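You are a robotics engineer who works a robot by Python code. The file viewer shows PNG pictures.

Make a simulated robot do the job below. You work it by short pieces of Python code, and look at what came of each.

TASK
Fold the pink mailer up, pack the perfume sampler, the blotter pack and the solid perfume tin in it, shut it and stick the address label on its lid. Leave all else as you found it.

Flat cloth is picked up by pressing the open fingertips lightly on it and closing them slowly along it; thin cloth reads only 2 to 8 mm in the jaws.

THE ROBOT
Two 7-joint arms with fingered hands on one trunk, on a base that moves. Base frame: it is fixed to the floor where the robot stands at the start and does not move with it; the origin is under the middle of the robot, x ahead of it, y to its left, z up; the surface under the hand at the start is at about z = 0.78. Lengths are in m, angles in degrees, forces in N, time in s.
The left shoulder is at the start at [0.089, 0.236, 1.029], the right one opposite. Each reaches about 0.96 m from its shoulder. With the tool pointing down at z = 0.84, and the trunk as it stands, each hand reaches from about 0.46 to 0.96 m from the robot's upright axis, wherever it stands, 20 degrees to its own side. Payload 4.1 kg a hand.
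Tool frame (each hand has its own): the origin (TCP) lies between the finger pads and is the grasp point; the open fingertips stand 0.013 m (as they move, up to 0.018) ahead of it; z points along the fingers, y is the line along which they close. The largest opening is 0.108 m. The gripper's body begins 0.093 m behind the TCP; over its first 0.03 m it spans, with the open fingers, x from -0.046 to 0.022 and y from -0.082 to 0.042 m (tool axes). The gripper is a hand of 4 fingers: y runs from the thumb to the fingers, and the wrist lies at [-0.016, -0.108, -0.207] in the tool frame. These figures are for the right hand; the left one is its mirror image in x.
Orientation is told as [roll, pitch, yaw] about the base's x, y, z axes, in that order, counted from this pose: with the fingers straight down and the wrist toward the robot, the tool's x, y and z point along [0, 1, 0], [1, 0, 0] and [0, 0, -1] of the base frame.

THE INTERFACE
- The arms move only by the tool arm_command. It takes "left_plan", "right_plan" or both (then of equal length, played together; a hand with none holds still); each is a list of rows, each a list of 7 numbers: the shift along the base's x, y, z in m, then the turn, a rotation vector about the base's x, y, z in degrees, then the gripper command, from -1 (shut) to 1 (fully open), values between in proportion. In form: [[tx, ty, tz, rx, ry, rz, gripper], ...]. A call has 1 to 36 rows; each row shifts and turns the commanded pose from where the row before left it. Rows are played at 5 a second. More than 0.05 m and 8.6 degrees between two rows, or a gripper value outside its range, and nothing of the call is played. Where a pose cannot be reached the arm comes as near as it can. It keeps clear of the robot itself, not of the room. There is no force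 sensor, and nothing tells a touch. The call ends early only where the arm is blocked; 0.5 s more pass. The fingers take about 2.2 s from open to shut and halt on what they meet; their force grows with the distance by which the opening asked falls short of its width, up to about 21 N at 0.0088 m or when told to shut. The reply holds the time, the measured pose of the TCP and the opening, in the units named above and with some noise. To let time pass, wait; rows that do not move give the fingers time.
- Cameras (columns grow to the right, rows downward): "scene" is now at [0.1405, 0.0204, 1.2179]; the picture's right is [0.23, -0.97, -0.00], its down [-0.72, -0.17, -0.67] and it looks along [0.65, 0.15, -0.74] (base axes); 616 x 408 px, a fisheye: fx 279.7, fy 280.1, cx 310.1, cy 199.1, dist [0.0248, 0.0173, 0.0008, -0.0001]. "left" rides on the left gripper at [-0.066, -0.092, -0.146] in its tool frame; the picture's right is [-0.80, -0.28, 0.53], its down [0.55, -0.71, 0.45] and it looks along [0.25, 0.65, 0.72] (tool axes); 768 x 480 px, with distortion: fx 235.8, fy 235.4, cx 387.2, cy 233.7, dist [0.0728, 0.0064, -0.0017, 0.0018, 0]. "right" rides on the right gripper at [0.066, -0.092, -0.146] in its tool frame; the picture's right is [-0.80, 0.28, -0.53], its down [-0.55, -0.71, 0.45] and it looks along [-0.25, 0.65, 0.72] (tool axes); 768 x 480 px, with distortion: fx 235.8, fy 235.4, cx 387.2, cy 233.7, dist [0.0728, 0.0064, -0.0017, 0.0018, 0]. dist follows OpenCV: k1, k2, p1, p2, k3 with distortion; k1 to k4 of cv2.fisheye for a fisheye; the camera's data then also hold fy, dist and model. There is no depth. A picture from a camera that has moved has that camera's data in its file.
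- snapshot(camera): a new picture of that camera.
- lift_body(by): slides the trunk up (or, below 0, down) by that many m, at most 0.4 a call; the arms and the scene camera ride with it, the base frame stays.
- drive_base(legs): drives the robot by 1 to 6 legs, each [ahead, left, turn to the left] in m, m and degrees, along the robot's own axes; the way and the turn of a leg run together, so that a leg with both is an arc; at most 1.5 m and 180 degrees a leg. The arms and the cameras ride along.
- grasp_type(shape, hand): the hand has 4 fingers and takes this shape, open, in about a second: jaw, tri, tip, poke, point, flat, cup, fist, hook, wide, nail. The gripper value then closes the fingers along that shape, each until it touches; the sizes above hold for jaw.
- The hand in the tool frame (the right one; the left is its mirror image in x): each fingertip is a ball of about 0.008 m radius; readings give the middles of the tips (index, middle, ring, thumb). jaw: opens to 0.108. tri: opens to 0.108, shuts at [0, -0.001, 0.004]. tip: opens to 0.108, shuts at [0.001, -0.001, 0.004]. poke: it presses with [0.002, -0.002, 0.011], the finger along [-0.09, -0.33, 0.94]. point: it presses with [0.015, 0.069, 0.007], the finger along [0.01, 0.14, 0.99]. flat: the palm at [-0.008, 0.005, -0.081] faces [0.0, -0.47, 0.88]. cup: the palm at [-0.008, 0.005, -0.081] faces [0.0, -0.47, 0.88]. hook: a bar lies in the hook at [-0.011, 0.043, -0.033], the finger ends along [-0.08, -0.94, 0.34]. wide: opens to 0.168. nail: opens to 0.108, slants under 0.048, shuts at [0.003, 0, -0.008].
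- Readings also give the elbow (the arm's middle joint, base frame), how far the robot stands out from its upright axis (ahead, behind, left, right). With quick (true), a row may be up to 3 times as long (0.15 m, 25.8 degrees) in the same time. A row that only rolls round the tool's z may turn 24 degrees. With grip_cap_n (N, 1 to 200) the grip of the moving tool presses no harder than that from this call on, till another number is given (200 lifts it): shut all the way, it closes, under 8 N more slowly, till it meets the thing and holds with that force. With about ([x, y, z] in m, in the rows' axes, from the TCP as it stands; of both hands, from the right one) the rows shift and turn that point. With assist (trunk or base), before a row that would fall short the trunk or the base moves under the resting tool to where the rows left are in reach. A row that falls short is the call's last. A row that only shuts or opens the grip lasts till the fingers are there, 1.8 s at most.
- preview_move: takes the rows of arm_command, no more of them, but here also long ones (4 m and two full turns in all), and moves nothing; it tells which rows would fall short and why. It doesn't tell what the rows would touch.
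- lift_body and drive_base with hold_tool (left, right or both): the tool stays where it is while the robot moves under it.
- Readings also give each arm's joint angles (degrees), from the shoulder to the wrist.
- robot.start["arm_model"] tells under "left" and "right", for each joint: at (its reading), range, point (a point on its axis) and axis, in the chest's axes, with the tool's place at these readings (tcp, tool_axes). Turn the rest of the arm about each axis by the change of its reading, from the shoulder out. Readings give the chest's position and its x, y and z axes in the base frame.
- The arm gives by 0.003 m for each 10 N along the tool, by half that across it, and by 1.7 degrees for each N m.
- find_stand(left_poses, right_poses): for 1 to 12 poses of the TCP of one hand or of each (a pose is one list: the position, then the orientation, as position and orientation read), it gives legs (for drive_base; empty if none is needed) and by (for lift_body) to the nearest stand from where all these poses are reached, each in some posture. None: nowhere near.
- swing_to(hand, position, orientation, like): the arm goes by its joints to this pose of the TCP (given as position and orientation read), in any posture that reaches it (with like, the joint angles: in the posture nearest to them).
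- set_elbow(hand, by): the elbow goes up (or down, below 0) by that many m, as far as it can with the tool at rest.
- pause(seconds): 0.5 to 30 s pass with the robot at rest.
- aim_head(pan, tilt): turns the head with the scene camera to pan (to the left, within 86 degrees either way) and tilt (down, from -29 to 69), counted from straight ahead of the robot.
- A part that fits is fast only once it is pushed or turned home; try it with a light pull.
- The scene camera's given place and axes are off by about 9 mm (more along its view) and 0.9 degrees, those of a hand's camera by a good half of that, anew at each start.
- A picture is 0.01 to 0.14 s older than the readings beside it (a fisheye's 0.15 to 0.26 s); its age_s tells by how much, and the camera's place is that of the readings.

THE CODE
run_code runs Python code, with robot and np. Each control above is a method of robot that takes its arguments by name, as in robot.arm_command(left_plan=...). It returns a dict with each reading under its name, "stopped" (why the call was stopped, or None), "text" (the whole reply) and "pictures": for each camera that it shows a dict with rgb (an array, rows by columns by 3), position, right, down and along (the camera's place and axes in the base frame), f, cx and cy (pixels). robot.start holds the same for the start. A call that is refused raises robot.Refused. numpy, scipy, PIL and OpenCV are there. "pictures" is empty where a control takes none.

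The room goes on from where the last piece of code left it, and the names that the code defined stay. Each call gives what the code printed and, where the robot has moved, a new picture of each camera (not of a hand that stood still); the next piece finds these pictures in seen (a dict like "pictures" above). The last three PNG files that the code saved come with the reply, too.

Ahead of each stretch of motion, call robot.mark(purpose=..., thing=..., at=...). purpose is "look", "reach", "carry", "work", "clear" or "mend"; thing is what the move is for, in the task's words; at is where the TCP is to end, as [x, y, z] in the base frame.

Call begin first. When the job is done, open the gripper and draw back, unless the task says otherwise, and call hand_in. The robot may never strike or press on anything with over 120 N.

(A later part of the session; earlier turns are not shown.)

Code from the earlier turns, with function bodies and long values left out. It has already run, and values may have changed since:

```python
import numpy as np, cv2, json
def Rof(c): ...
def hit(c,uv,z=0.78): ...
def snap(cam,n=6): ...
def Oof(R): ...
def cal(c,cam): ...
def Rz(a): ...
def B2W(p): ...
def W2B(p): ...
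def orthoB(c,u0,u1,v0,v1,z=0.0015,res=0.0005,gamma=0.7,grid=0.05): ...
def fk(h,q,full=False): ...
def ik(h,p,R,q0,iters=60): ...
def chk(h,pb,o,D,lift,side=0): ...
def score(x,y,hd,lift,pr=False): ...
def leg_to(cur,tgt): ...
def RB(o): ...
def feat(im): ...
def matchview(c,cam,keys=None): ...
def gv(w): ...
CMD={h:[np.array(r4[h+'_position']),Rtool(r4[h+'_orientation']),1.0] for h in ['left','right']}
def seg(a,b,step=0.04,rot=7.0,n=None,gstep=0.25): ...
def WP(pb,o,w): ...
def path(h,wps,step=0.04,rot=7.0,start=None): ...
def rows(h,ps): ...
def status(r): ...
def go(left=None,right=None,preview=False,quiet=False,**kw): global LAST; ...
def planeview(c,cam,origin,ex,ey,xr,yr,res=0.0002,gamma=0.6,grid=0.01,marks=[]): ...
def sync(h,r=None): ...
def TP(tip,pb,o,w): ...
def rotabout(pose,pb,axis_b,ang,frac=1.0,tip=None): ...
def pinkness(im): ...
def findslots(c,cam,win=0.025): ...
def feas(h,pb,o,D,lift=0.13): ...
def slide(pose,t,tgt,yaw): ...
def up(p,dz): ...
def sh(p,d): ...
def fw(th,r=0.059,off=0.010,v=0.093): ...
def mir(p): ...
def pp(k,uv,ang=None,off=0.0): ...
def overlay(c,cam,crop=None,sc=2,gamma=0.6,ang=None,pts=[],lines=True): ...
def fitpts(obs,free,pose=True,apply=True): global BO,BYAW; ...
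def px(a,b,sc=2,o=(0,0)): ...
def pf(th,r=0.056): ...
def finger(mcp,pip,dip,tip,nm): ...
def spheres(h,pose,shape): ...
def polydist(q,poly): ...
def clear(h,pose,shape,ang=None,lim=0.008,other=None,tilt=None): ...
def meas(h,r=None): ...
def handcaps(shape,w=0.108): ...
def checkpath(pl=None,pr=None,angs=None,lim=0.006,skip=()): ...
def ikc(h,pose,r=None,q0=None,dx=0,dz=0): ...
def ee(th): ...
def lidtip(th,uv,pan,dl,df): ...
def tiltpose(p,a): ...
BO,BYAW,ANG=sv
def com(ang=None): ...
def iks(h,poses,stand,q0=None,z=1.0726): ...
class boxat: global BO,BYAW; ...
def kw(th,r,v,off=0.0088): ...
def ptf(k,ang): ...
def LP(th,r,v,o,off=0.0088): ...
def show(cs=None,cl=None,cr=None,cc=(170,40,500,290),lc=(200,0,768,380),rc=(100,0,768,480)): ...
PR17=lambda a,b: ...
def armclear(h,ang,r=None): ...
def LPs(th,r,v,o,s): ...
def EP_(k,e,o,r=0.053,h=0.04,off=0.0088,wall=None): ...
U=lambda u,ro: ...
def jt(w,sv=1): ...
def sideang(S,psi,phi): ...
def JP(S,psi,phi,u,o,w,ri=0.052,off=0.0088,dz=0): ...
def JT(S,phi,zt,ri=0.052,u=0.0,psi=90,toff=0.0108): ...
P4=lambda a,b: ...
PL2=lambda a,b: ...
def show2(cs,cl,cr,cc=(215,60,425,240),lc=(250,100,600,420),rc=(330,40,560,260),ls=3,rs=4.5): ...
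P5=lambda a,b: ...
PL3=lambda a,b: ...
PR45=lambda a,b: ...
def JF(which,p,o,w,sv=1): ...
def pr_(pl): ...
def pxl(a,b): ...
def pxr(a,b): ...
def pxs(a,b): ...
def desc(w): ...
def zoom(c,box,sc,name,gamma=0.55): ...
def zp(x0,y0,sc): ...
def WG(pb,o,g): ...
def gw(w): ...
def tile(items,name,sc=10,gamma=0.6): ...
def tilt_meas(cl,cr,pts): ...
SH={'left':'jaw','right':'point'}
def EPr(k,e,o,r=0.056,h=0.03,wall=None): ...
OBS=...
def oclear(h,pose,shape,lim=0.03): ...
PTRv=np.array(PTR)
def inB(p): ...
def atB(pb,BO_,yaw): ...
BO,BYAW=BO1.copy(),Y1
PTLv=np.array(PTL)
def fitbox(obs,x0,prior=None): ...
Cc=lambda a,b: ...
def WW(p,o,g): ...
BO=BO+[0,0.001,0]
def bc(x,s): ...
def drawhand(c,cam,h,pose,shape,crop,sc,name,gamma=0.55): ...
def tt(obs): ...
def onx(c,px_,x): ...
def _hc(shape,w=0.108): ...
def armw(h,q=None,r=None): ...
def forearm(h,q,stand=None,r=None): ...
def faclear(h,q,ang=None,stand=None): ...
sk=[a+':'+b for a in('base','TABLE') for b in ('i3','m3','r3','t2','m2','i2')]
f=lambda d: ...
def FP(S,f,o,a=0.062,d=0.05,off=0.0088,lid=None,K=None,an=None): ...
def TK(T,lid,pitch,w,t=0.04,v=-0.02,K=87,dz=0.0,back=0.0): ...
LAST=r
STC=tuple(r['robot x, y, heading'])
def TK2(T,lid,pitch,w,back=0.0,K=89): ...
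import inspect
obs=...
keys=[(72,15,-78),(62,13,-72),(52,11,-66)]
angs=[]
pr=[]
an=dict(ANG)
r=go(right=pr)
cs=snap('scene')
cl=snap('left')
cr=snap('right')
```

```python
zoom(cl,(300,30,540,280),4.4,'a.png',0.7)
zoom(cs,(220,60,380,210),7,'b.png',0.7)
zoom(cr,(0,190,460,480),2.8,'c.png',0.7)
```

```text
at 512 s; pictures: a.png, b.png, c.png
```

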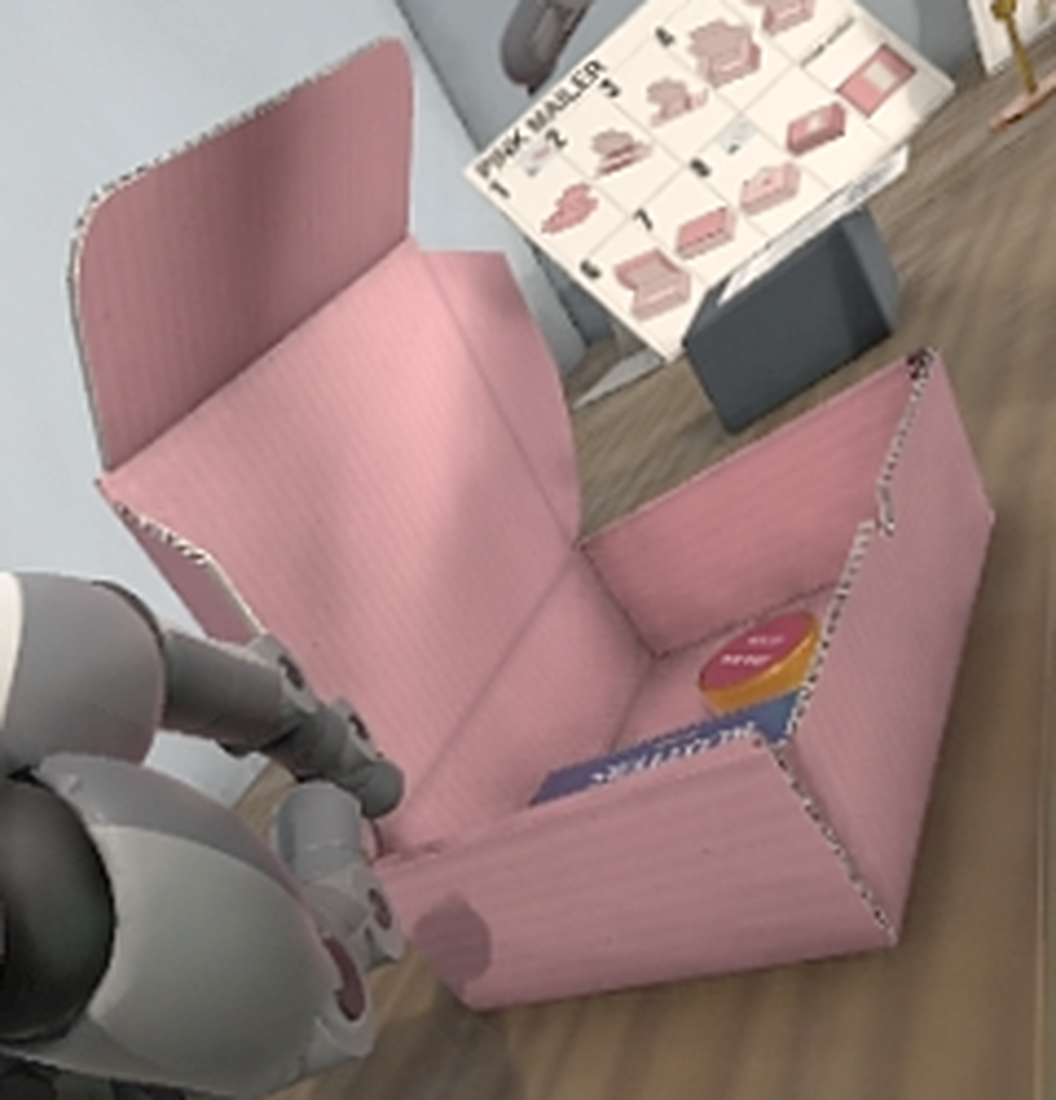

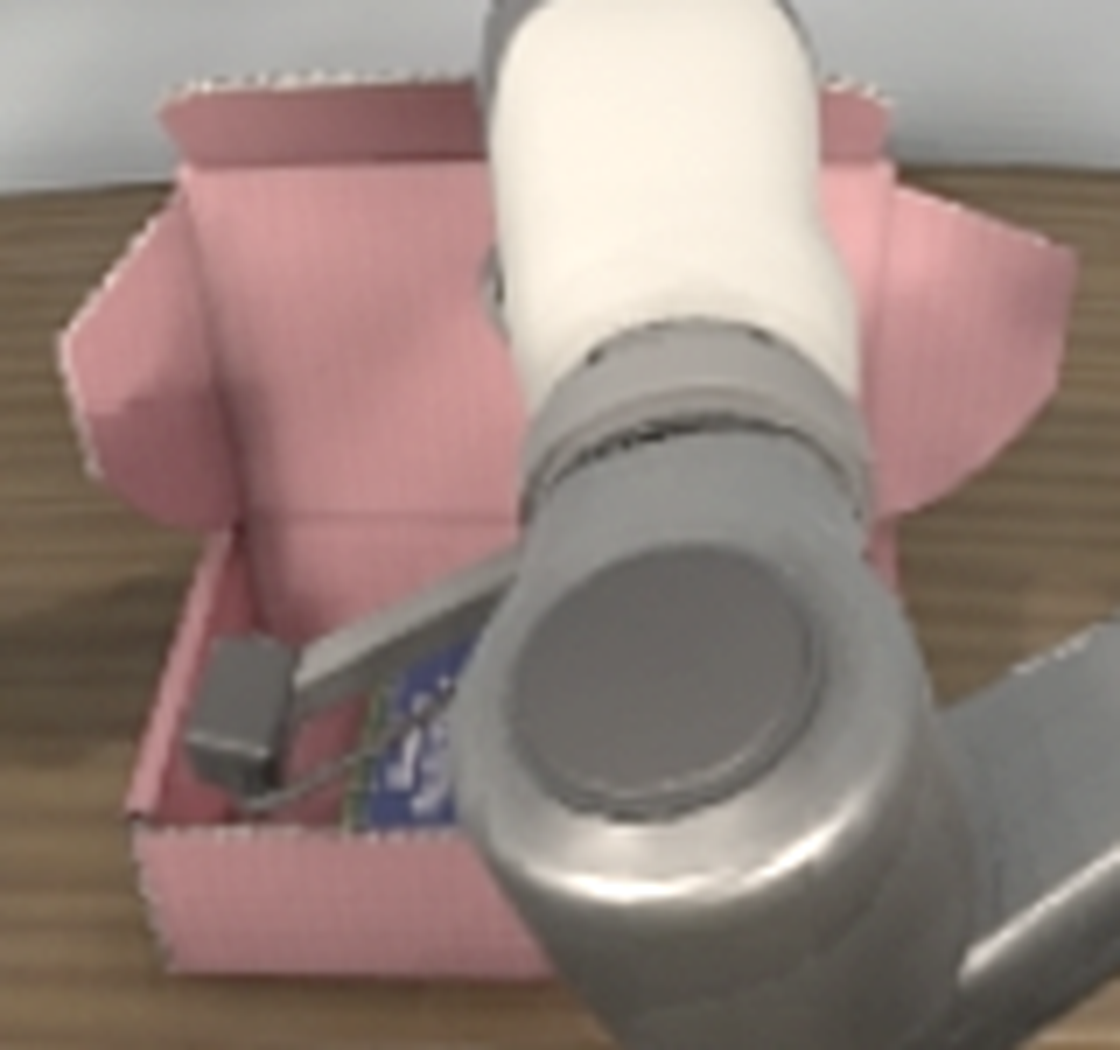

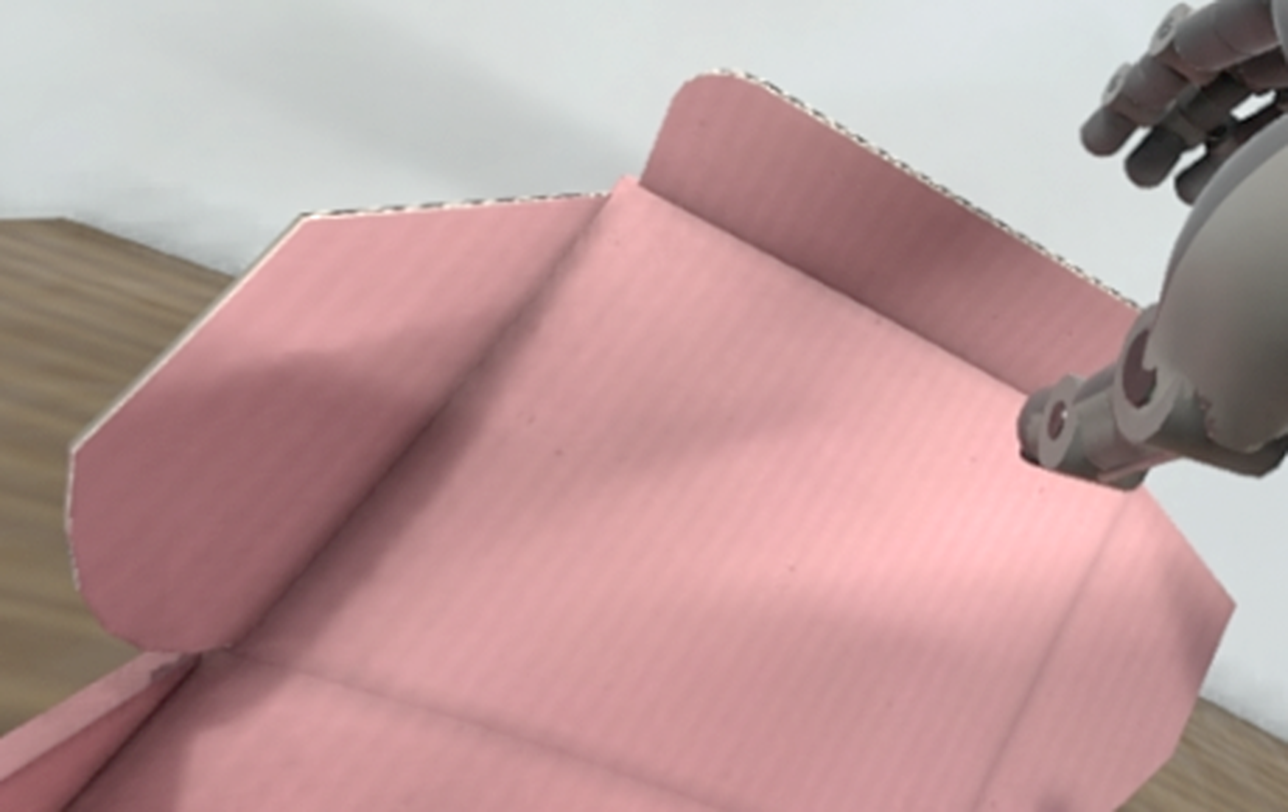

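```python
a=zp(300,30,4.4); b=zp(220,60,7); c=zp(0,190,2.8)
obs=[(cl,'left','base',(-0.0775,0.1205),a(895,943)),(cl,'left','base',(0.0775,0.1205),a(474,1008)),(cl,'left','base',(-0.0775,-0.1205),a(993,515)),(cl,'left','base',(0.0755,-0.1114),a(653,657)),(cl,'left','K',(0.1475,-0.111),a(578,545)),
(cl,'left','T',(0.2965,0.105),a(108,474)),(cl,'left','T',(0.2965,-0.105),a(408,238)),(cl,'left','fR',(0.267,-0.1715),a(503,254)),(cl,'left','T',(0.358,-0.099),a(402,45)),(cl,'left','T',(0.358,0.099),a(84,215)),
(cs,'scene','base',(-0.0775,0.1195),b(170,972)),(cs,'scene','K',(0.1475,0.111),b(243,515)),(cs,'scene','T',(0.2965,0.105),b(188,167)),(cs,'scene','T',(0.2965,-0.105),b(882,160)),(cs,'scene','fR',(0.267,-0.1715),b(1076,252)),(cs,'scene','fL',(0.267,0.1715),b(62,342)),
(cr,'right','T',(0.2965,0.105),c(640,185)),(cr,'right','fL',(0.267,0.1715),c(303,216)),(cr,'right','fL',(0.213,0.1715),c(73,453)),(cr,'right','fR',(0.267,-0.1715),c(1234,604)),(cr,'right','K',(0.1475,0.11),c(225,651)),(cr,'right','T',(0.358,0.099),c(697,78))]
fitpts(obs,['lid','fL','fR','T'])
show(cs,cl,cr); print(BO,BYAW)
```

```text
shift mm [-24.1  -1.9] turn -4.1 {'lid': np.float64(5.4), 'fL': np.float64(57.5), 'fR': np.float64(-1.4), 'T': np.float64(43.2)} res [-0.9 -0.1 -0.4 -0.4  0.8 -0.9  0.1  1.9 -0.8  1.4 -1.6  1.1 -1.5  0.6 -1.6  1.   2.1 -0.3 -1.1  4.5  0.   0.   0.4  0.5  1.4 -0.5 -0.6  0.6  0.4  0.1 -0.4
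 -0.5 -0.3  2.1 -0.9  2.7 -0.9 -0.5  0.5  1.1  0.8  3.8  1.3 -0.8]
[0.4251 0.3965 0.78  ] -3.2565358015490316
at 512 s; pictures: a.png, b.png, c.png
```

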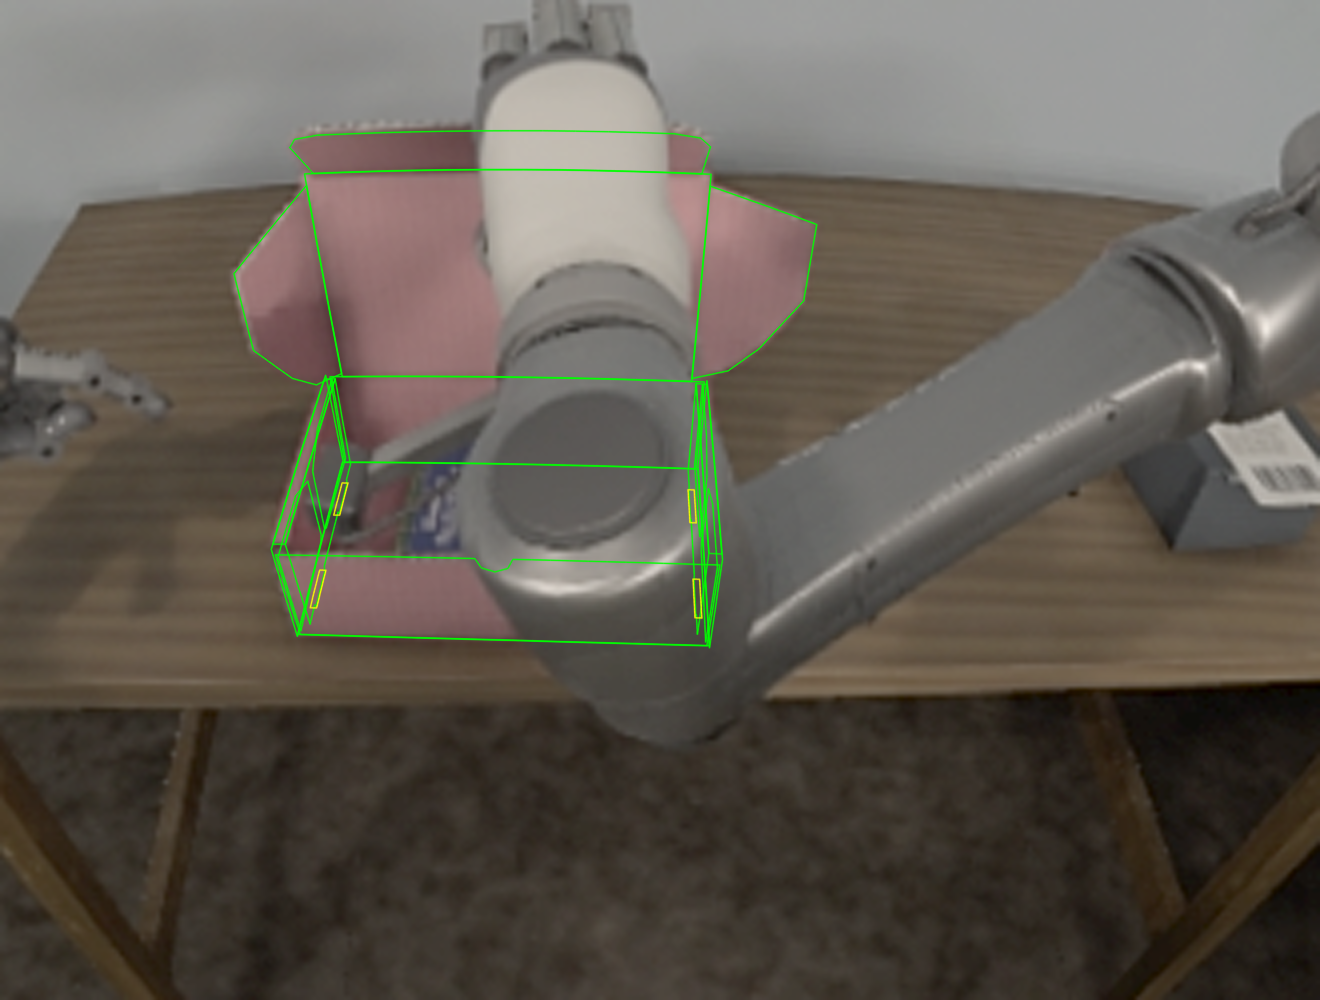

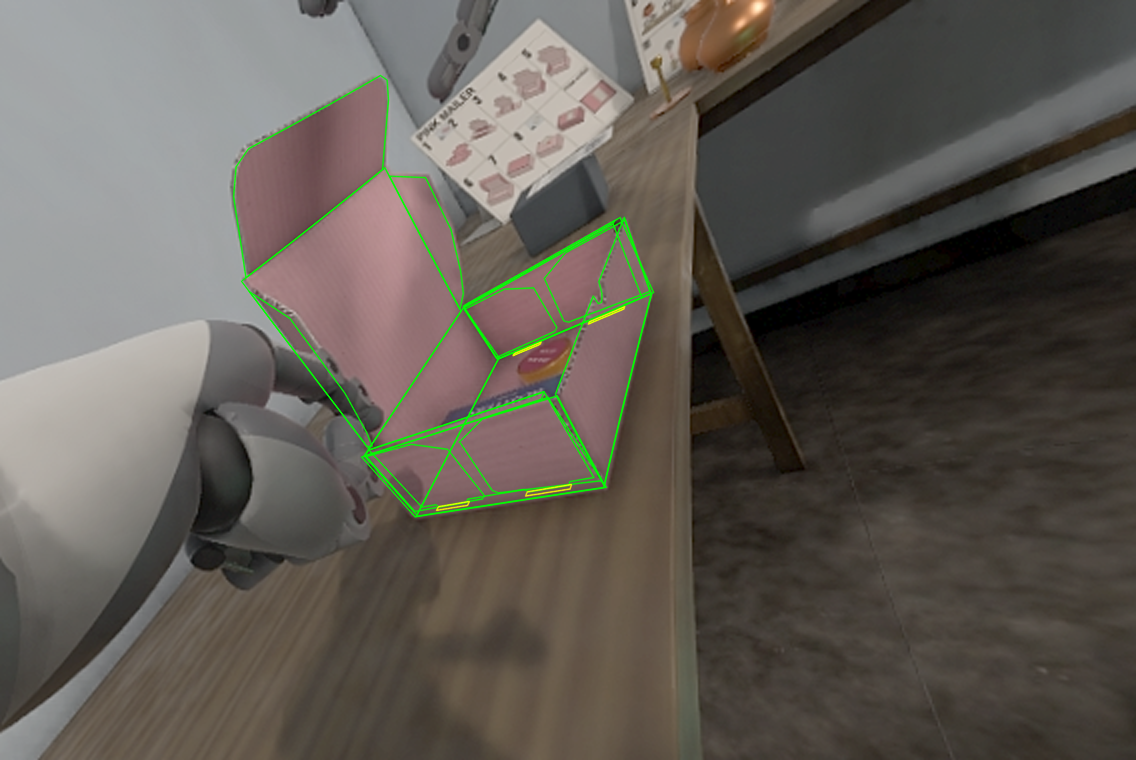

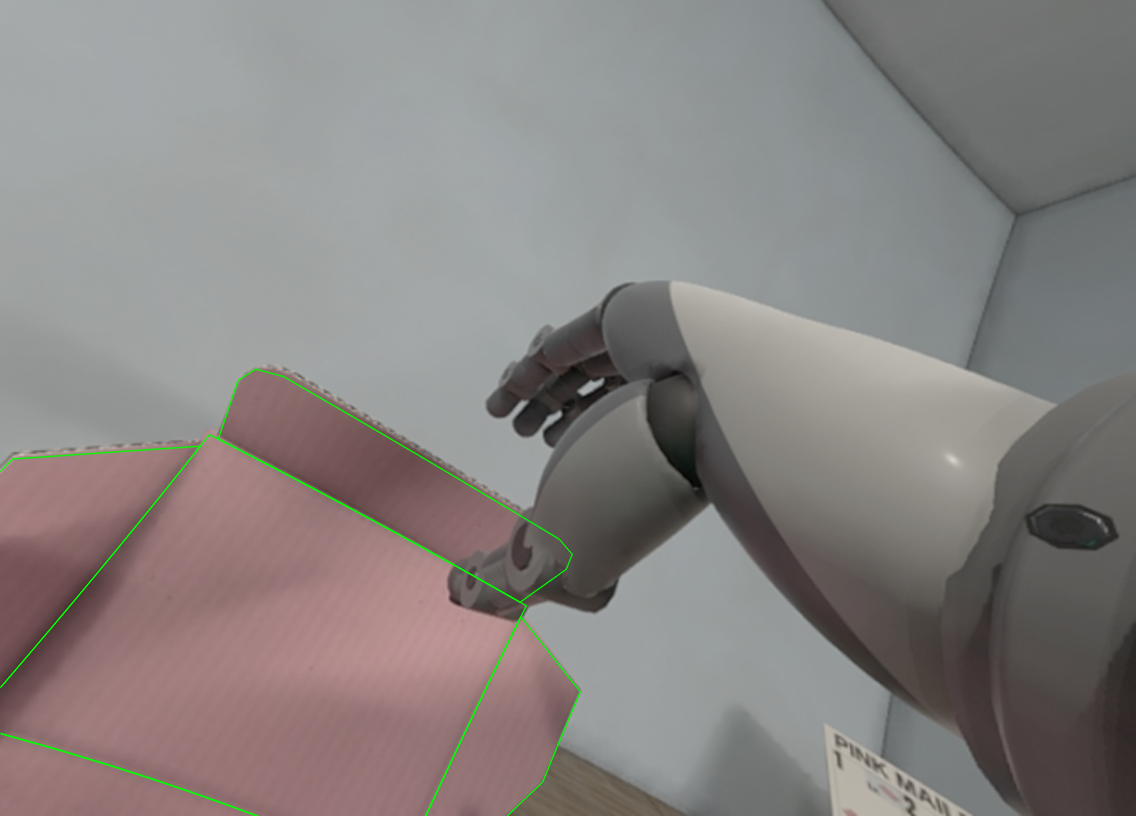

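```python
ANG['fR']=0.0
print(sk)
hl=[TP(PTLv,(-0.03,0.10,0.125),(2,-10,-38),.108),TP(PTLv,(0.005,0.04,0.09),(3,2,-24),.108),TP(PTLv,(0.015,0.03,0.05),(3,4,-22),.108),TP(PTLv,(0.015,0.03,0.0375),(3,4,-22),.108)]
keysR=[FP('R',0,(0,-32,-80),d=.095,off=.018),FP('R',0,(0,-33,-84),d=.053,off=.017)]
fold=[FP('R',f,(0,-33,y),d=d,lid=l) for f,y,d,l in [(10,-84,.05,9),(30,-82,.048,11),(50,-78,.046,11),(70,-74,.045,9),(90,-70,.044,7),(112,-66,.043,5)]]
for p,an in keysR+fold:
    q=iks('right',[p],STC,q0=np.array([60,40,-70,100,0,-30,0.]))[0]
    print(W2B(p[0]+p[1]@PTRv),q,faclear('right',q[0],an,STC),clear('right',p,'point',an,other=('left',hl[-1],'point')))
for p,q in zip(hl,iks('left',hl,STC)): print(q,faclear('left',q[0],ANG,STC),clear('left',p,'point',lim=0.012))
print(OBS)
```

```text
['base:i3', 'base:m3', 'base:r3', 'base:t2', 'base:m2', 'base:i2', 'TABLE:i3', 'TABLE:m3', 'TABLE:r3', 'TABLE:t2', 'TABLE:m2', 'TABLE:i2']
[ 0.0909 -0.205   0.1352] (array([  79,   65, -108,   72,   15,   55,   64]), np.float64(0.0), 39, array([ 0.16, -0.14,  1.11])) ('TABLE', 111) {}
[ 0.0899 -0.163   0.1351] (array([  80,   60, -108,   70,   16,   56,   64]), np.float64(0.0), 38, array([ 0.18, -0.11,  1.1 ])) ('TABLE', 107) {'fR:i2': 7, 'fR:i3': 8}
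[ 0.0691 -0.1608  0.1334] (array([  81,   63, -108,   77,   16,   53,   62]), np.float64(0.0), 38, array([ 0.17, -0.13,  1.11])) ('TABLE', 114) {'fR:i3': 1, 'fR:i2': 1}
[ 0.0508 -0.156   0.1302] (array([  81,   66, -109,   85,   18,   46,   59]), np.float64(0.0), 38, array([ 0.16, -0.14,  1.12])) ('TABLE', 107) {'fR:i3': 1, 'fR:i2': 4}
[ 0.0378 -0.1463  0.1279] (array([  81,   69, -109,   94,   23,   37,   55]), np.float64(0.0), 37, array([ 0.14, -0.15,  1.13])) ('TABLE', 105) {'fR:i3': 1, 'fR:i2': 6}
[ 0.0302 -0.1337  0.1279] (array([  82,   71, -109,  103,   30,   29,   49]), np.float64(0.0), 38, array([ 0.13, -0.16,  1.13])) ('TABLE', 113) {'fR:i3': 2, 'fR:i2': 7}
[ 0.0275 -0.1188  0.1291] (array([  81,   72, -106,  110,   42,   19,   39]), np.float64(0.0), 34, array([ 0.13, -0.16,  1.13])) ('TABLE', 121) {'fR:i3': 2}
[ 0.0304 -0.1021  0.1308] (array([ 76,  72, -96, 116,  58,   8,  24]), np.float64(0.0), 28, array([ 0.12, -0.17,  1.12])) ('TABLE', 138) {'fR:i3': 1}
(array([  88,   84, -104,  137,   36,  -31,   64]), np.float64(0.0), 6, array([0.08, 0.93, 1.18])) ('T', 33) {}
(array([ 86,  64, -90, 133,  51, -60,  73]), np.float64(0.0), 11, array([0.19, 0.85, 1.15])) ('T', 42) {}
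(array([ 78,  58, -86, 129,  49, -65,  73]), np.float64(0.0), 15, array([0.2 , 0.84, 1.1 ])) ('T', 30) {}
(array([ 74,  57, -83, 128,  47, -67,  71]), np.float64(0.0), 15, array([0.2 , 0.84, 1.08])) ('T', 26) {}
{'disp': ((0.42, -0.18, 0.78), (0.55, -0.03, 0.857)), 'label': ((0.385, -0.15, 0.85), (0.51, -0.06, 0.858)), 'blot': ((0.47, -0.013, 0.78), (0.512, 0.119, 0.792)), 'tin': ((0.519, 0.155, 0.78), (0.569, 0.205, 0.798))}
at 512 s; pictures: none, as the robot has not moved
```

```python
hl=[TP(PTLv,(-0.03,0.10,0.125),(2,-12,-40),.108),TP(PTLv,(0.0,0.04,0.09),(3,-3,-26),.108),TP(PTLv,(0.008,0.03,0.052),(3,-1,-24),.108),TP(PTLv,(0.008,0.03,0.0375),(3,-1,-24),.108)]
SH['right']='point'
wr=[TP(PTRv,(-0.03,-0.15,0.27),(0,-48,35),.108),TP(PTRv,(0.04,-0.225,0.19),(0,-35,68),.108),keysR[0][0],keysR[1][0]]
st=[CMD['right'][0],CMD['right'][1],1.0]
pr=path('right',wr,start=st,rot=7.5)
pl=[CMD['left']]*5+path('left',hl[:3],step=0.03)
print(len(pr),len(pl))
checkpath(pl,pr,lim=0.012)
for p,q in zip(pl[5:],iks('left',pl[5:],STC)): print(q,faclear('left',q[0],ANG,STC))
for p,q in zip(pr,iks('right',pr,STC)): print(q,faclear('right',q[0],ANG,STC),oclear('right',p,'point'))
go(pl,pr,preview=True);
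```

```text
15 14
14 L {} R {'fR:i2': 7, 'fR:i3': 8}
(array([  80,   91, -106,  119,    6,   10,   76]), np.float64(0.0), 25, array([0.04, 0.95, 1.17])) ('fL', 57)
(array([  89,   89, -115,  122,   -1,    1,   87]), np.float64(0.0), 21, array([0.05, 0.94, 1.19])) ('fL', 18)
(array([  96,   87, -120,  130,   16,  -11,   76]), np.float64(0.0), 14, array([0.06, 0.93, 1.2 ])) ('fL', 21)
(array([  86,   85, -104,  136,   32,  -27,   64]), np.float64(0.0), 7, array([0.08, 0.93, 1.18])) ('T', 33)
(array([ 79,  79, -91, 137,  38, -41,  65]), np.float64(0.0), 6, array([0.11, 0.92, 1.15])) ('T', 38)
(array([ 75,  72, -84, 137,  40, -53,  67]), np.float64(0.0), 7, array([0.14, 0.9 , 1.12])) ('T', 55)
(array([ 74,  65, -81, 135,  43, -63,  70]), np.float64(0.0), 9, array([0.17, 0.87, 1.1 ])) ('T', 58)
(array([ 71,  62, -79, 133,  41, -66,  70]), np.float64(0.0), 10, array([0.18, 0.86, 1.07])) ('T', 51)
(array([ 69,  59, -78, 131,  40, -67,  70]), np.float64(0.0), 12, array([0.19, 0.85, 1.06])) ('T', 44)
(array([ 63,  39, -73, 134, -28, -95,  84]), np.float64(0.0), 10, array([ 0.22, -0.02,  0.97])) ('TABLE', 141) {}
(array([ 51,  43, -62, 139, -24, -82,  76]), np.float64(0.0), 5, array([ 0.17, -0.07,  0.92])) ('TABLE', 95) {}
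(array([ 45,  52, -56, 142, -18, -70,  76]), np.float64(3.5), 2, array([ 0.13, -0.13,  0.93])) ('TABLE', 103) {}
(array([ 42,  65, -54, 142, -13, -55,  83]), np.float64(12.5), 2, array([ 0.08, -0.18,  0.97])) ('TABLE', 146) {}
(array([ 38,  78, -52, 141, -14, -37,  91]), np.float64(0.0), 3, array([ 0.02, -0.22,  1.03])) ('TABLE', 164) {}
(array([ 37,  81, -51, 133, -14, -20,  93]), np.float64(0.0), 11, array([ 0.01, -0.23,  1.04])) ('TABLE', 158) {}
(array([ 38,  82, -50, 124, -12,  -5,  91]), np.float64(0.0), 19, array([ 0.01, -0.23,  1.05])) ('TABLE', 162) {}
(array([ 42,  83, -55, 116,  -8,   9,  87]), np.float64(0.0), 28, array([ 0.01, -0.23,  1.06])) ('TABLE', 156) {}
(array([ 49,  82, -63, 106,  -7,  23,  85]), np.float64(0.0), 38, array([ 0.03, -0.22,  1.07])) ('TABLE', 151) {}
(array([ 55,  79, -69,  94,  -8,  36,  85]), np.float64(0.0), 49, array([ 0.06, -0.21,  1.07])) ('TABLE', 147) {}
(array([ 58,  74, -71,  86, -10,  43,  85]), np.float64(0.0), 58, array([ 0.09, -0.19,  1.06])) ('TABLE', 140) {}
(array([ 60,  68, -73,  76, -12,  50,  84]), np.float64(0.0), 64, array([ 0.12, -0.17,  1.05])) ('TABLE', 122) {}
(array([ 62,  62, -74,  66, -14,  58,  82]), np.float64(0.0), 56, array([ 0.15, -0.14,  1.03])) ('TABLE', 111) {}
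(array([ 62,  59, -73,  64, -15,  59,  83]), np.float64(0.0), 55, array([ 0.16, -0.13,  1.03])) ('TABLE', 104) {}
(array([ 63,  56, -73,  63, -16,  60,  83]), np.float64(0.0), 54, array([ 0.17, -0.12,  1.02])) ('TABLE', 101) {}
15 rows; every row is in reach
left fingertips at the last pose, as now bent (base frame): [[0.432, 0.426, 0.832], [0.375, 0.48, 0.893], [0.379, 0.496, 0.9], [0.403, 0.443, 0.861]]
right fingertips at the last pose, as now bent (base frame): [[0.508, 0.207, 0.895], [0.526, 0.204, 0.895], [0.542, 0.2, 0.9], [0.509, 0.133, 0.85]]
at 512 s; pictures: scene
```

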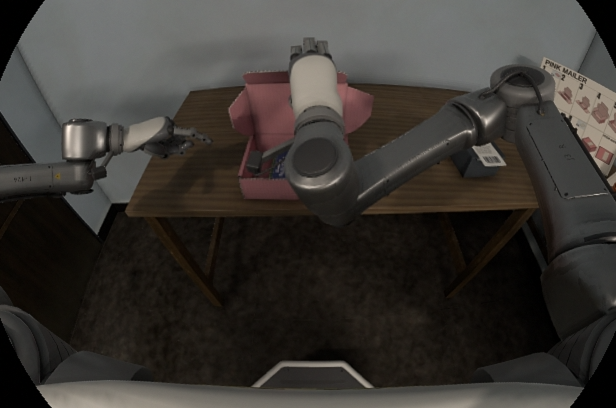

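```python
q=np.array([89,89,-115,122,-1,1,87.])
print(W2B(forearm('left',q,STC)))
print(W2B(forearm('left',np.array([69,59,-78,131,40,-67,70.]),STC)))
```

```text
[[-0.1345  0.3062  0.3248]
 [-0.1178  0.2897  0.3085]
 [-0.1011  0.2732  0.2923]
 [-0.0844  0.2567  0.276 ]
 [-0.0676  0.2402  0.2597]
 [-0.0509  0.2237  0.2434]
 [-0.0342  0.2072  0.2272]
 [-0.0175  0.1907  0.2109]
 [-0.405   0.5256  0.4042]]
[[-0.0913  0.1203  0.3016]
 [-0.0884  0.0922  0.2972]
 [-0.0856  0.0641  0.2929]
 [-0.0827  0.036   0.2885]
 [-0.0798  0.0079  0.2841]
 [-0.077  -0.0201  0.2797]
 [-0.0741 -0.0482  0.2754]
 [-0.0712 -0.0763  0.271 ]
 [-0.2608  0.4425  0.2777]]
at 512 s; pictures: none, as the robot has not moved
```

```python
def forearm(h,q,stand=None,r=None):
    r=r or LAST
    p,Rt,pts,axs=fk('right',q,True)
    wr=pts[5]; Q=np.vstack([np.linspace(wr-0.068*axs[5],wr-0.068*axs[5]-0.2*axs[4],8),pts[3],wr])
    if h=='left': Q=Q*[1,-1,1]
    if stand is None: A=np.array(r['chest axes']).T; c=np.array(r['chest position'])
    else: A=Rz(stand[2]); c=np.array([stand[0],stand[1],1.0726])+A@[0.004,-0.001,0]
    return c+Q@A.T
q=np.array([69,59,-78,131,40,-67,70.])
print(fk('left',q,True)[0],fk('right',q,True)[0])
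for p,q in zip(pl[5:],iks('left',pl[5:],STC)): print(faclear('left',q[0],ANG,STC),end=' ')
```

```text
[ 0.5773  0.106  -0.2361] [ 0.5772 -0.1066 -0.2363]
('TABLE', 159) ('TABLE', 168) ('TABLE', 184) ('TABLE', 195) ('fL', 187) ('T', 165) ('T', 142) ('T', 132) ('T', 122)
at 512 s; pictures: none, as the robot has not moved
```

```python
robot.mark(purpose='reach',thing='right lid flap of the pink mailer',at=[float(x) for x in pr[-1][0]])
r=robot.grasp_type(shape='point',hand='right'); LAST=r; CMD['right'][2]=1.0
pl=[CMD['left']]*6+pl[5:]
r=go(pl,pr); print(r['right_elbow'],r['left_elbow'])
cs=snap('scene');cl=snap('left');cr=snap('right')
show(cs,cl,cr)
```

```text
left B [-0.0499  0.07    0.0523] o [  3.   -1.  -24.3] err mm [-1.7 -1.1  1.3] deg 0.3 w 0.1036 
    idx [0.0051 0.029  0.0522] th [-0.0235  0.0447  0.0808] tool [-0.0148, 0.067, 0.0005] [-0.0107, 0.035, -0.0285] q [ 101   61 -118  132   33  -47   94]
right B [ 0.0984 -0.2214  0.0961] o [  0.1 -33.1  83.7] err mm [-0.7  0.6 -0.8] deg 0.3 w 0.1037 
    idx [ 0.0904 -0.1635  0.1331] th [ 0.0893 -0.2073  0.1388] tool [0.0144, 0.0677, 0.0] [0.0107, 0.0342, -0.0286] q [ 57  54 -57  62 -31  63  92]
[0.1675, -0.1174, 0.9811] [0.1974, 0.817, 1.2012]
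at 518 s; pictures: scene, right, left, a.png, b.png, c.png
```

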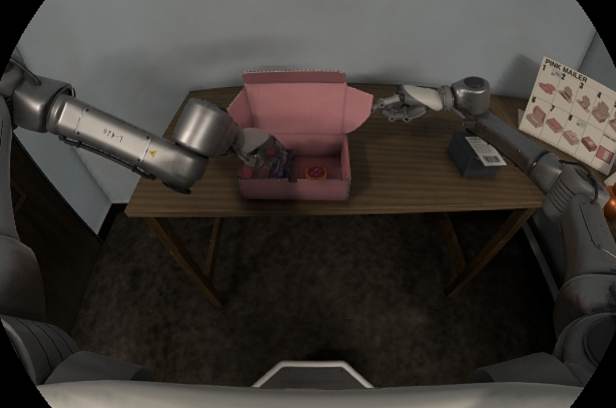

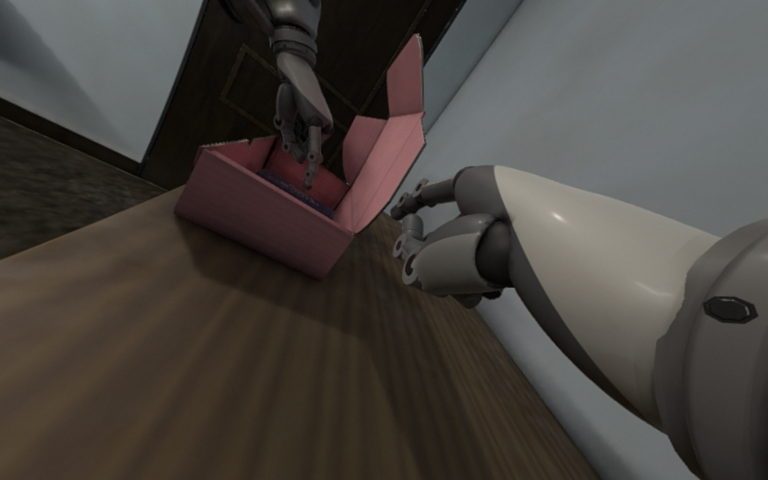

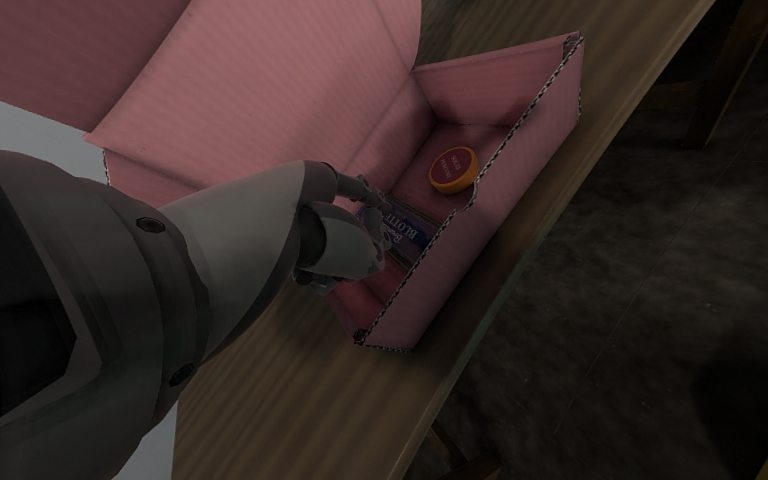

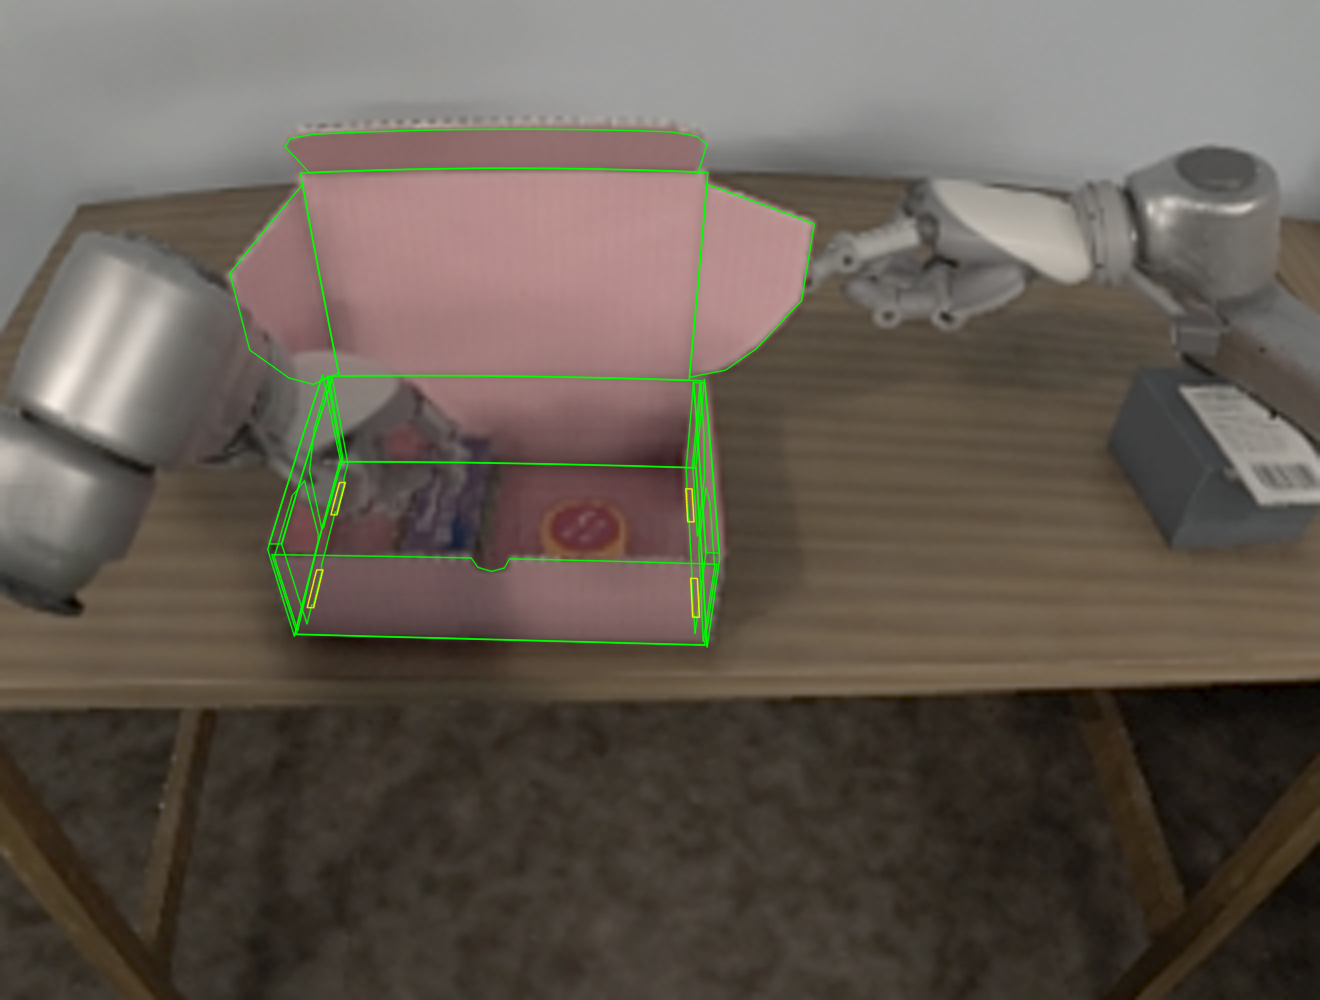

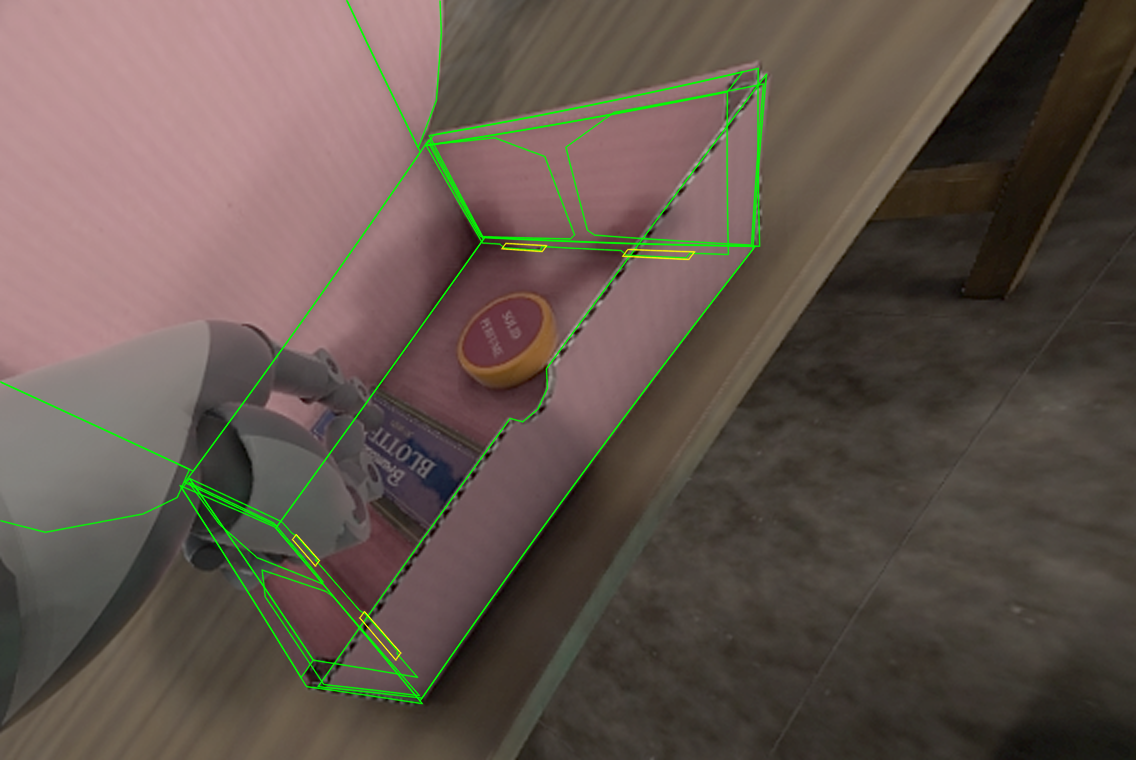

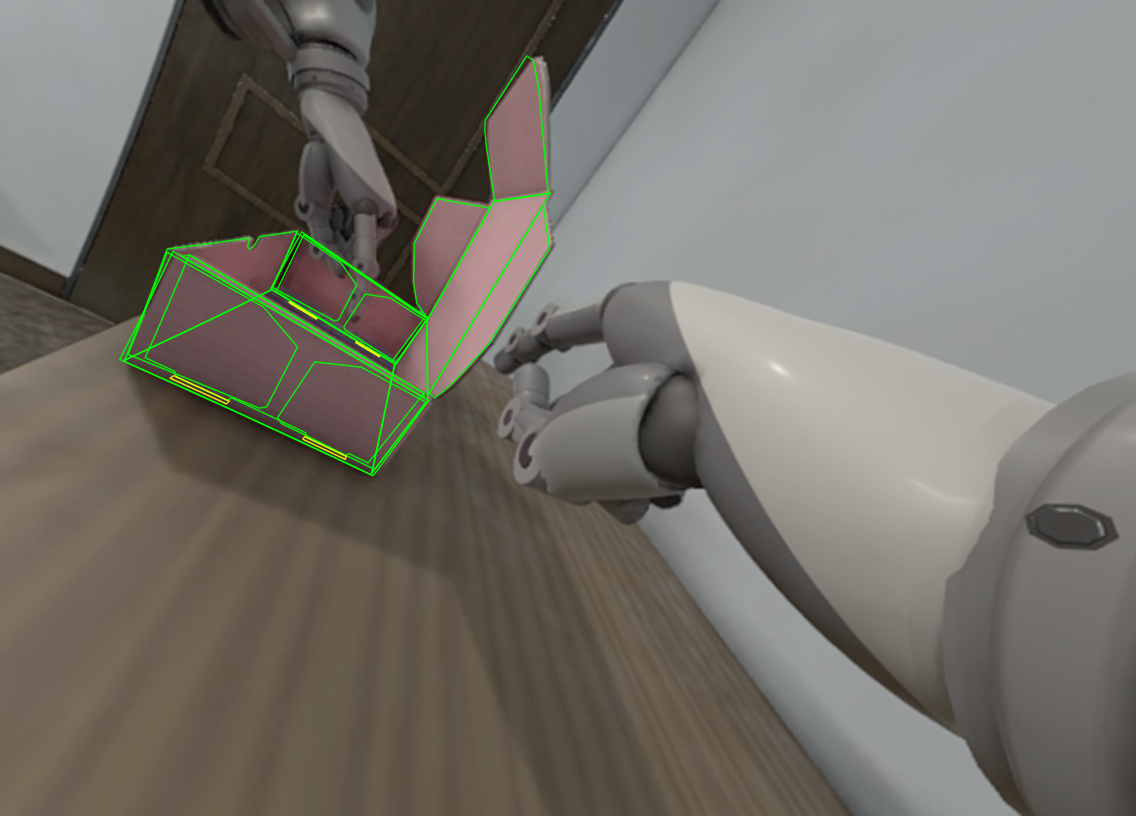

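```python
def faobs(h,q):
    P=forearm(h,q,STC); P=np.vstack([P[:8],np.linspace(P[7],P[8],6),P[9:]]); out={}
    for k in ['disp','label']:
        lo,hi=map(np.array,OBS[k]); d=np.linalg.norm(np.maximum(0,np.maximum(lo-P,P-hi)),axis=1).min()-0.045; out[k]=round(d*1000)
    return out
print(faobs('right',np.array(LAST['right_joint angles'])), forearm('right',np.array(LAST['right_joint angles']),STC).round(3))
prf=[p for p,an in fold]
for p,q in zip(prf,iks('right',prf,STC)): print(q,faobs('right',q[0]),oclear('right',p,'point'))
# blotter location under the left finger
C=cal(cl,'left')
for px in [(200+390/2,403/2),(200+480/2,463/2),(200+436/2,521/2),(200+375/2,487/2)]: print(W2B(hit(C,px,0.81)))
```

```text
{'disp': 38, 'label': 38} [[ 0.488 -0.052  0.94 ]
 [ 0.461 -0.06   0.944]
 [ 0.434 -0.068  0.947]
 [ 0.407 -0.076  0.951]
 [ 0.38  -0.085  0.955]
 [ 0.352 -0.093  0.958]
 [ 0.325 -0.101  0.962]
 [ 0.298 -0.109  0.965]
 [ 0.166 -0.115  0.991]
 [ 0.49  -0.029  1.004]]
(array([ 55,  56, -59,  67, -29,  60,  90]), np.float64(0.0), 54, array([ 0.15, -0.13,  0.99])) {'disp': 20, 'label': 19} {}
(array([ 53,  59, -60,  75, -27,  54,  91]), np.float64(0.0), 61, array([ 0.13, -0.15,  0.99])) {'disp': 15, 'label': 16} {}
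(array([ 52,  63, -61,  84, -27,  45,  93]), np.float64(0.0), 60, array([ 0.12, -0.16,  1.  ])) {'disp': 24, 'label': 28} {}
(array([ 51,  65, -63,  91, -26,  35,  95]), np.float64(0.0), 53, array([ 0.11, -0.17,  1.01])) {'disp': 26, 'label': 30} {}
(array([ 53,  67, -67,  96, -25,  26,  96]), np.float64(0.0), 47, array([ 0.1 , -0.18,  1.02])) {'disp': 42, 'label': 43} {}
(array([ 56,  68, -72, 101, -23,  17,  97]), np.float64(0.0), 43, array([ 0.11, -0.18,  1.03])) {'disp': 62, 'label': 64} {}
[[0.0213 0.0145 0.03  ]]
[[-0.0513  0.0203  0.03  ]]
[[-0.0504  0.0521  0.03  ]]
[[-0.0075  0.0563  0.03  ]]
at 518 s; pictures: none, as the robot has not moved
```

```python
fold=[FP('R',f,(0,pt,y),a=0.07,d=d,lid=l) for f,pt,y,d,l in [(0,-29,-84,.051,6),(12,-26,-84,.05,9),(30,-25,-82,.048,11),(50,-25,-78,.046,11),(70,-25,-74,.045,9),(90,-26,-70,.044,7),(103,-27,-68,.043,6),(114,-28,-66,.043,5)]]
prf=[p for p,an in fold]
for (p,an),q in zip(fold,iks('right',prf,STC)): print(q,faobs('right',q[0]),oclear('right',p,'point'),clear('right',p,'point',an,lim=0.012,other=('left',hl[-1],'point')))
```

```text
(array([ 60,  56, -62,  64, -31,  62,  93]), np.float64(0.0), 53, array([ 0.17, -0.12,  1.01])) {'disp': 52, 'label': 51} {} {'fR:i2': -1, 'fR:i3': 0, 'fR:i1': 9}
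(array([ 62,  59, -65,  69, -31,  59,  95]), np.float64(0.0), 55, array([ 0.16, -0.13,  1.03])) {'disp': 72, 'label': 71} {} {'fR:i3': 1, 'fR:i2': 1, 'fR:i1': 10}
(array([ 61,  63, -67,  77, -31,  53,  98]), np.float64(0.0), 61, array([ 0.14, -0.15,  1.04])) {'disp': 69, 'label': 69} {} {'fR:i3': 1, 'fR:i2': 4}
(array([ 61,  66, -69,  85, -31,  44, 101]), np.float64(0.0), 58, array([ 0.13, -0.16,  1.05])) {'disp': 71, 'label': 74} {} {'fR:i3': 2, 'fR:i2': 5}
(array([ 62,  69, -73,  92, -30,  36, 104]), np.float64(0.0), 52, array([ 0.12, -0.17,  1.06])) {'disp': 70, 'label': 74} {} {'fR:i3': 2, 'fR:i2': 6}
(array([ 64,  70, -77,  97, -29,  27, 105]), np.float64(0.0), 46, array([ 0.12, -0.17,  1.07])) {'disp': 75, 'label': 79} {} {'fR:i3': 2, 'fR:i2': 7}
(array([ 66,  70, -80, 100, -26,  22, 104]), np.float64(0.0), 44, array([ 0.12, -0.17,  1.08])) {'disp': 83, 'label': 88} {} {'fR:i3': 2, 'fR:i2': 7}
(array([ 67,  70, -83, 102, -22,  17, 101]), np.float64(0.0), 41, array([ 0.12, -0.17,  1.08])) {'disp': 83, 'label': 87} {} {'fR:i3': 1, 'fR:i2': 8}
at 518 s; pictures: none, as the robot has not moved
```

```python
HOLD=TP(PTLv,(0.009,0.032,0.0325),(3,-1,-24),.108)
robot.mark(purpose='work',thing='right lid flap of the pink mailer',at=[float(x) for x in fold[3][0][0]])
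pl=path('left',[TP(PTLv,(0.009,0.032,0.040),(3,-1,-24),.108),HOLD+[dict(n=2)]])
pr=[CMD['right']]*2+path('right',[p for p,an in fold[:4]],step=0.011)
r=go(pl,pr)
ANG.update(fR=50,lid=10)
cs=snap('scene');cl=snap('left');cr=snap('right')
show(cs,cl,cr)
```

```text
left B [-0.0484  0.0715  0.035 ] o [  2.9  -1.9 -23.9] err mm [-1.2 -1.6  3.5] deg 0.9 w 0.1036 
    idx [0.0069 0.0308 0.036 ] th [-0.0222  0.0466  0.0641] tool [-0.0148, 0.067, 0.0005] [-0.0107, 0.035, -0.0285] q [  97   61 -118  131   28  -47   96]
right B [ 0.0369 -0.2122  0.106 ] o [  0.2 -25.3  77.5] err mm [-1.5 -1.6  0. ] deg 0.6 w 0.1037 
    idx [ 0.0363 -0.1504  0.1331] th [ 0.0306 -0.1917  0.1465] tool [0.014, 0.066, 0.0013] [0.0107, 0.0342, -0.0286] q [ 55  64 -58  85 -41  48 108]
at 521 s; pictures: scene, right, left, a.png, b.png, c.png
```

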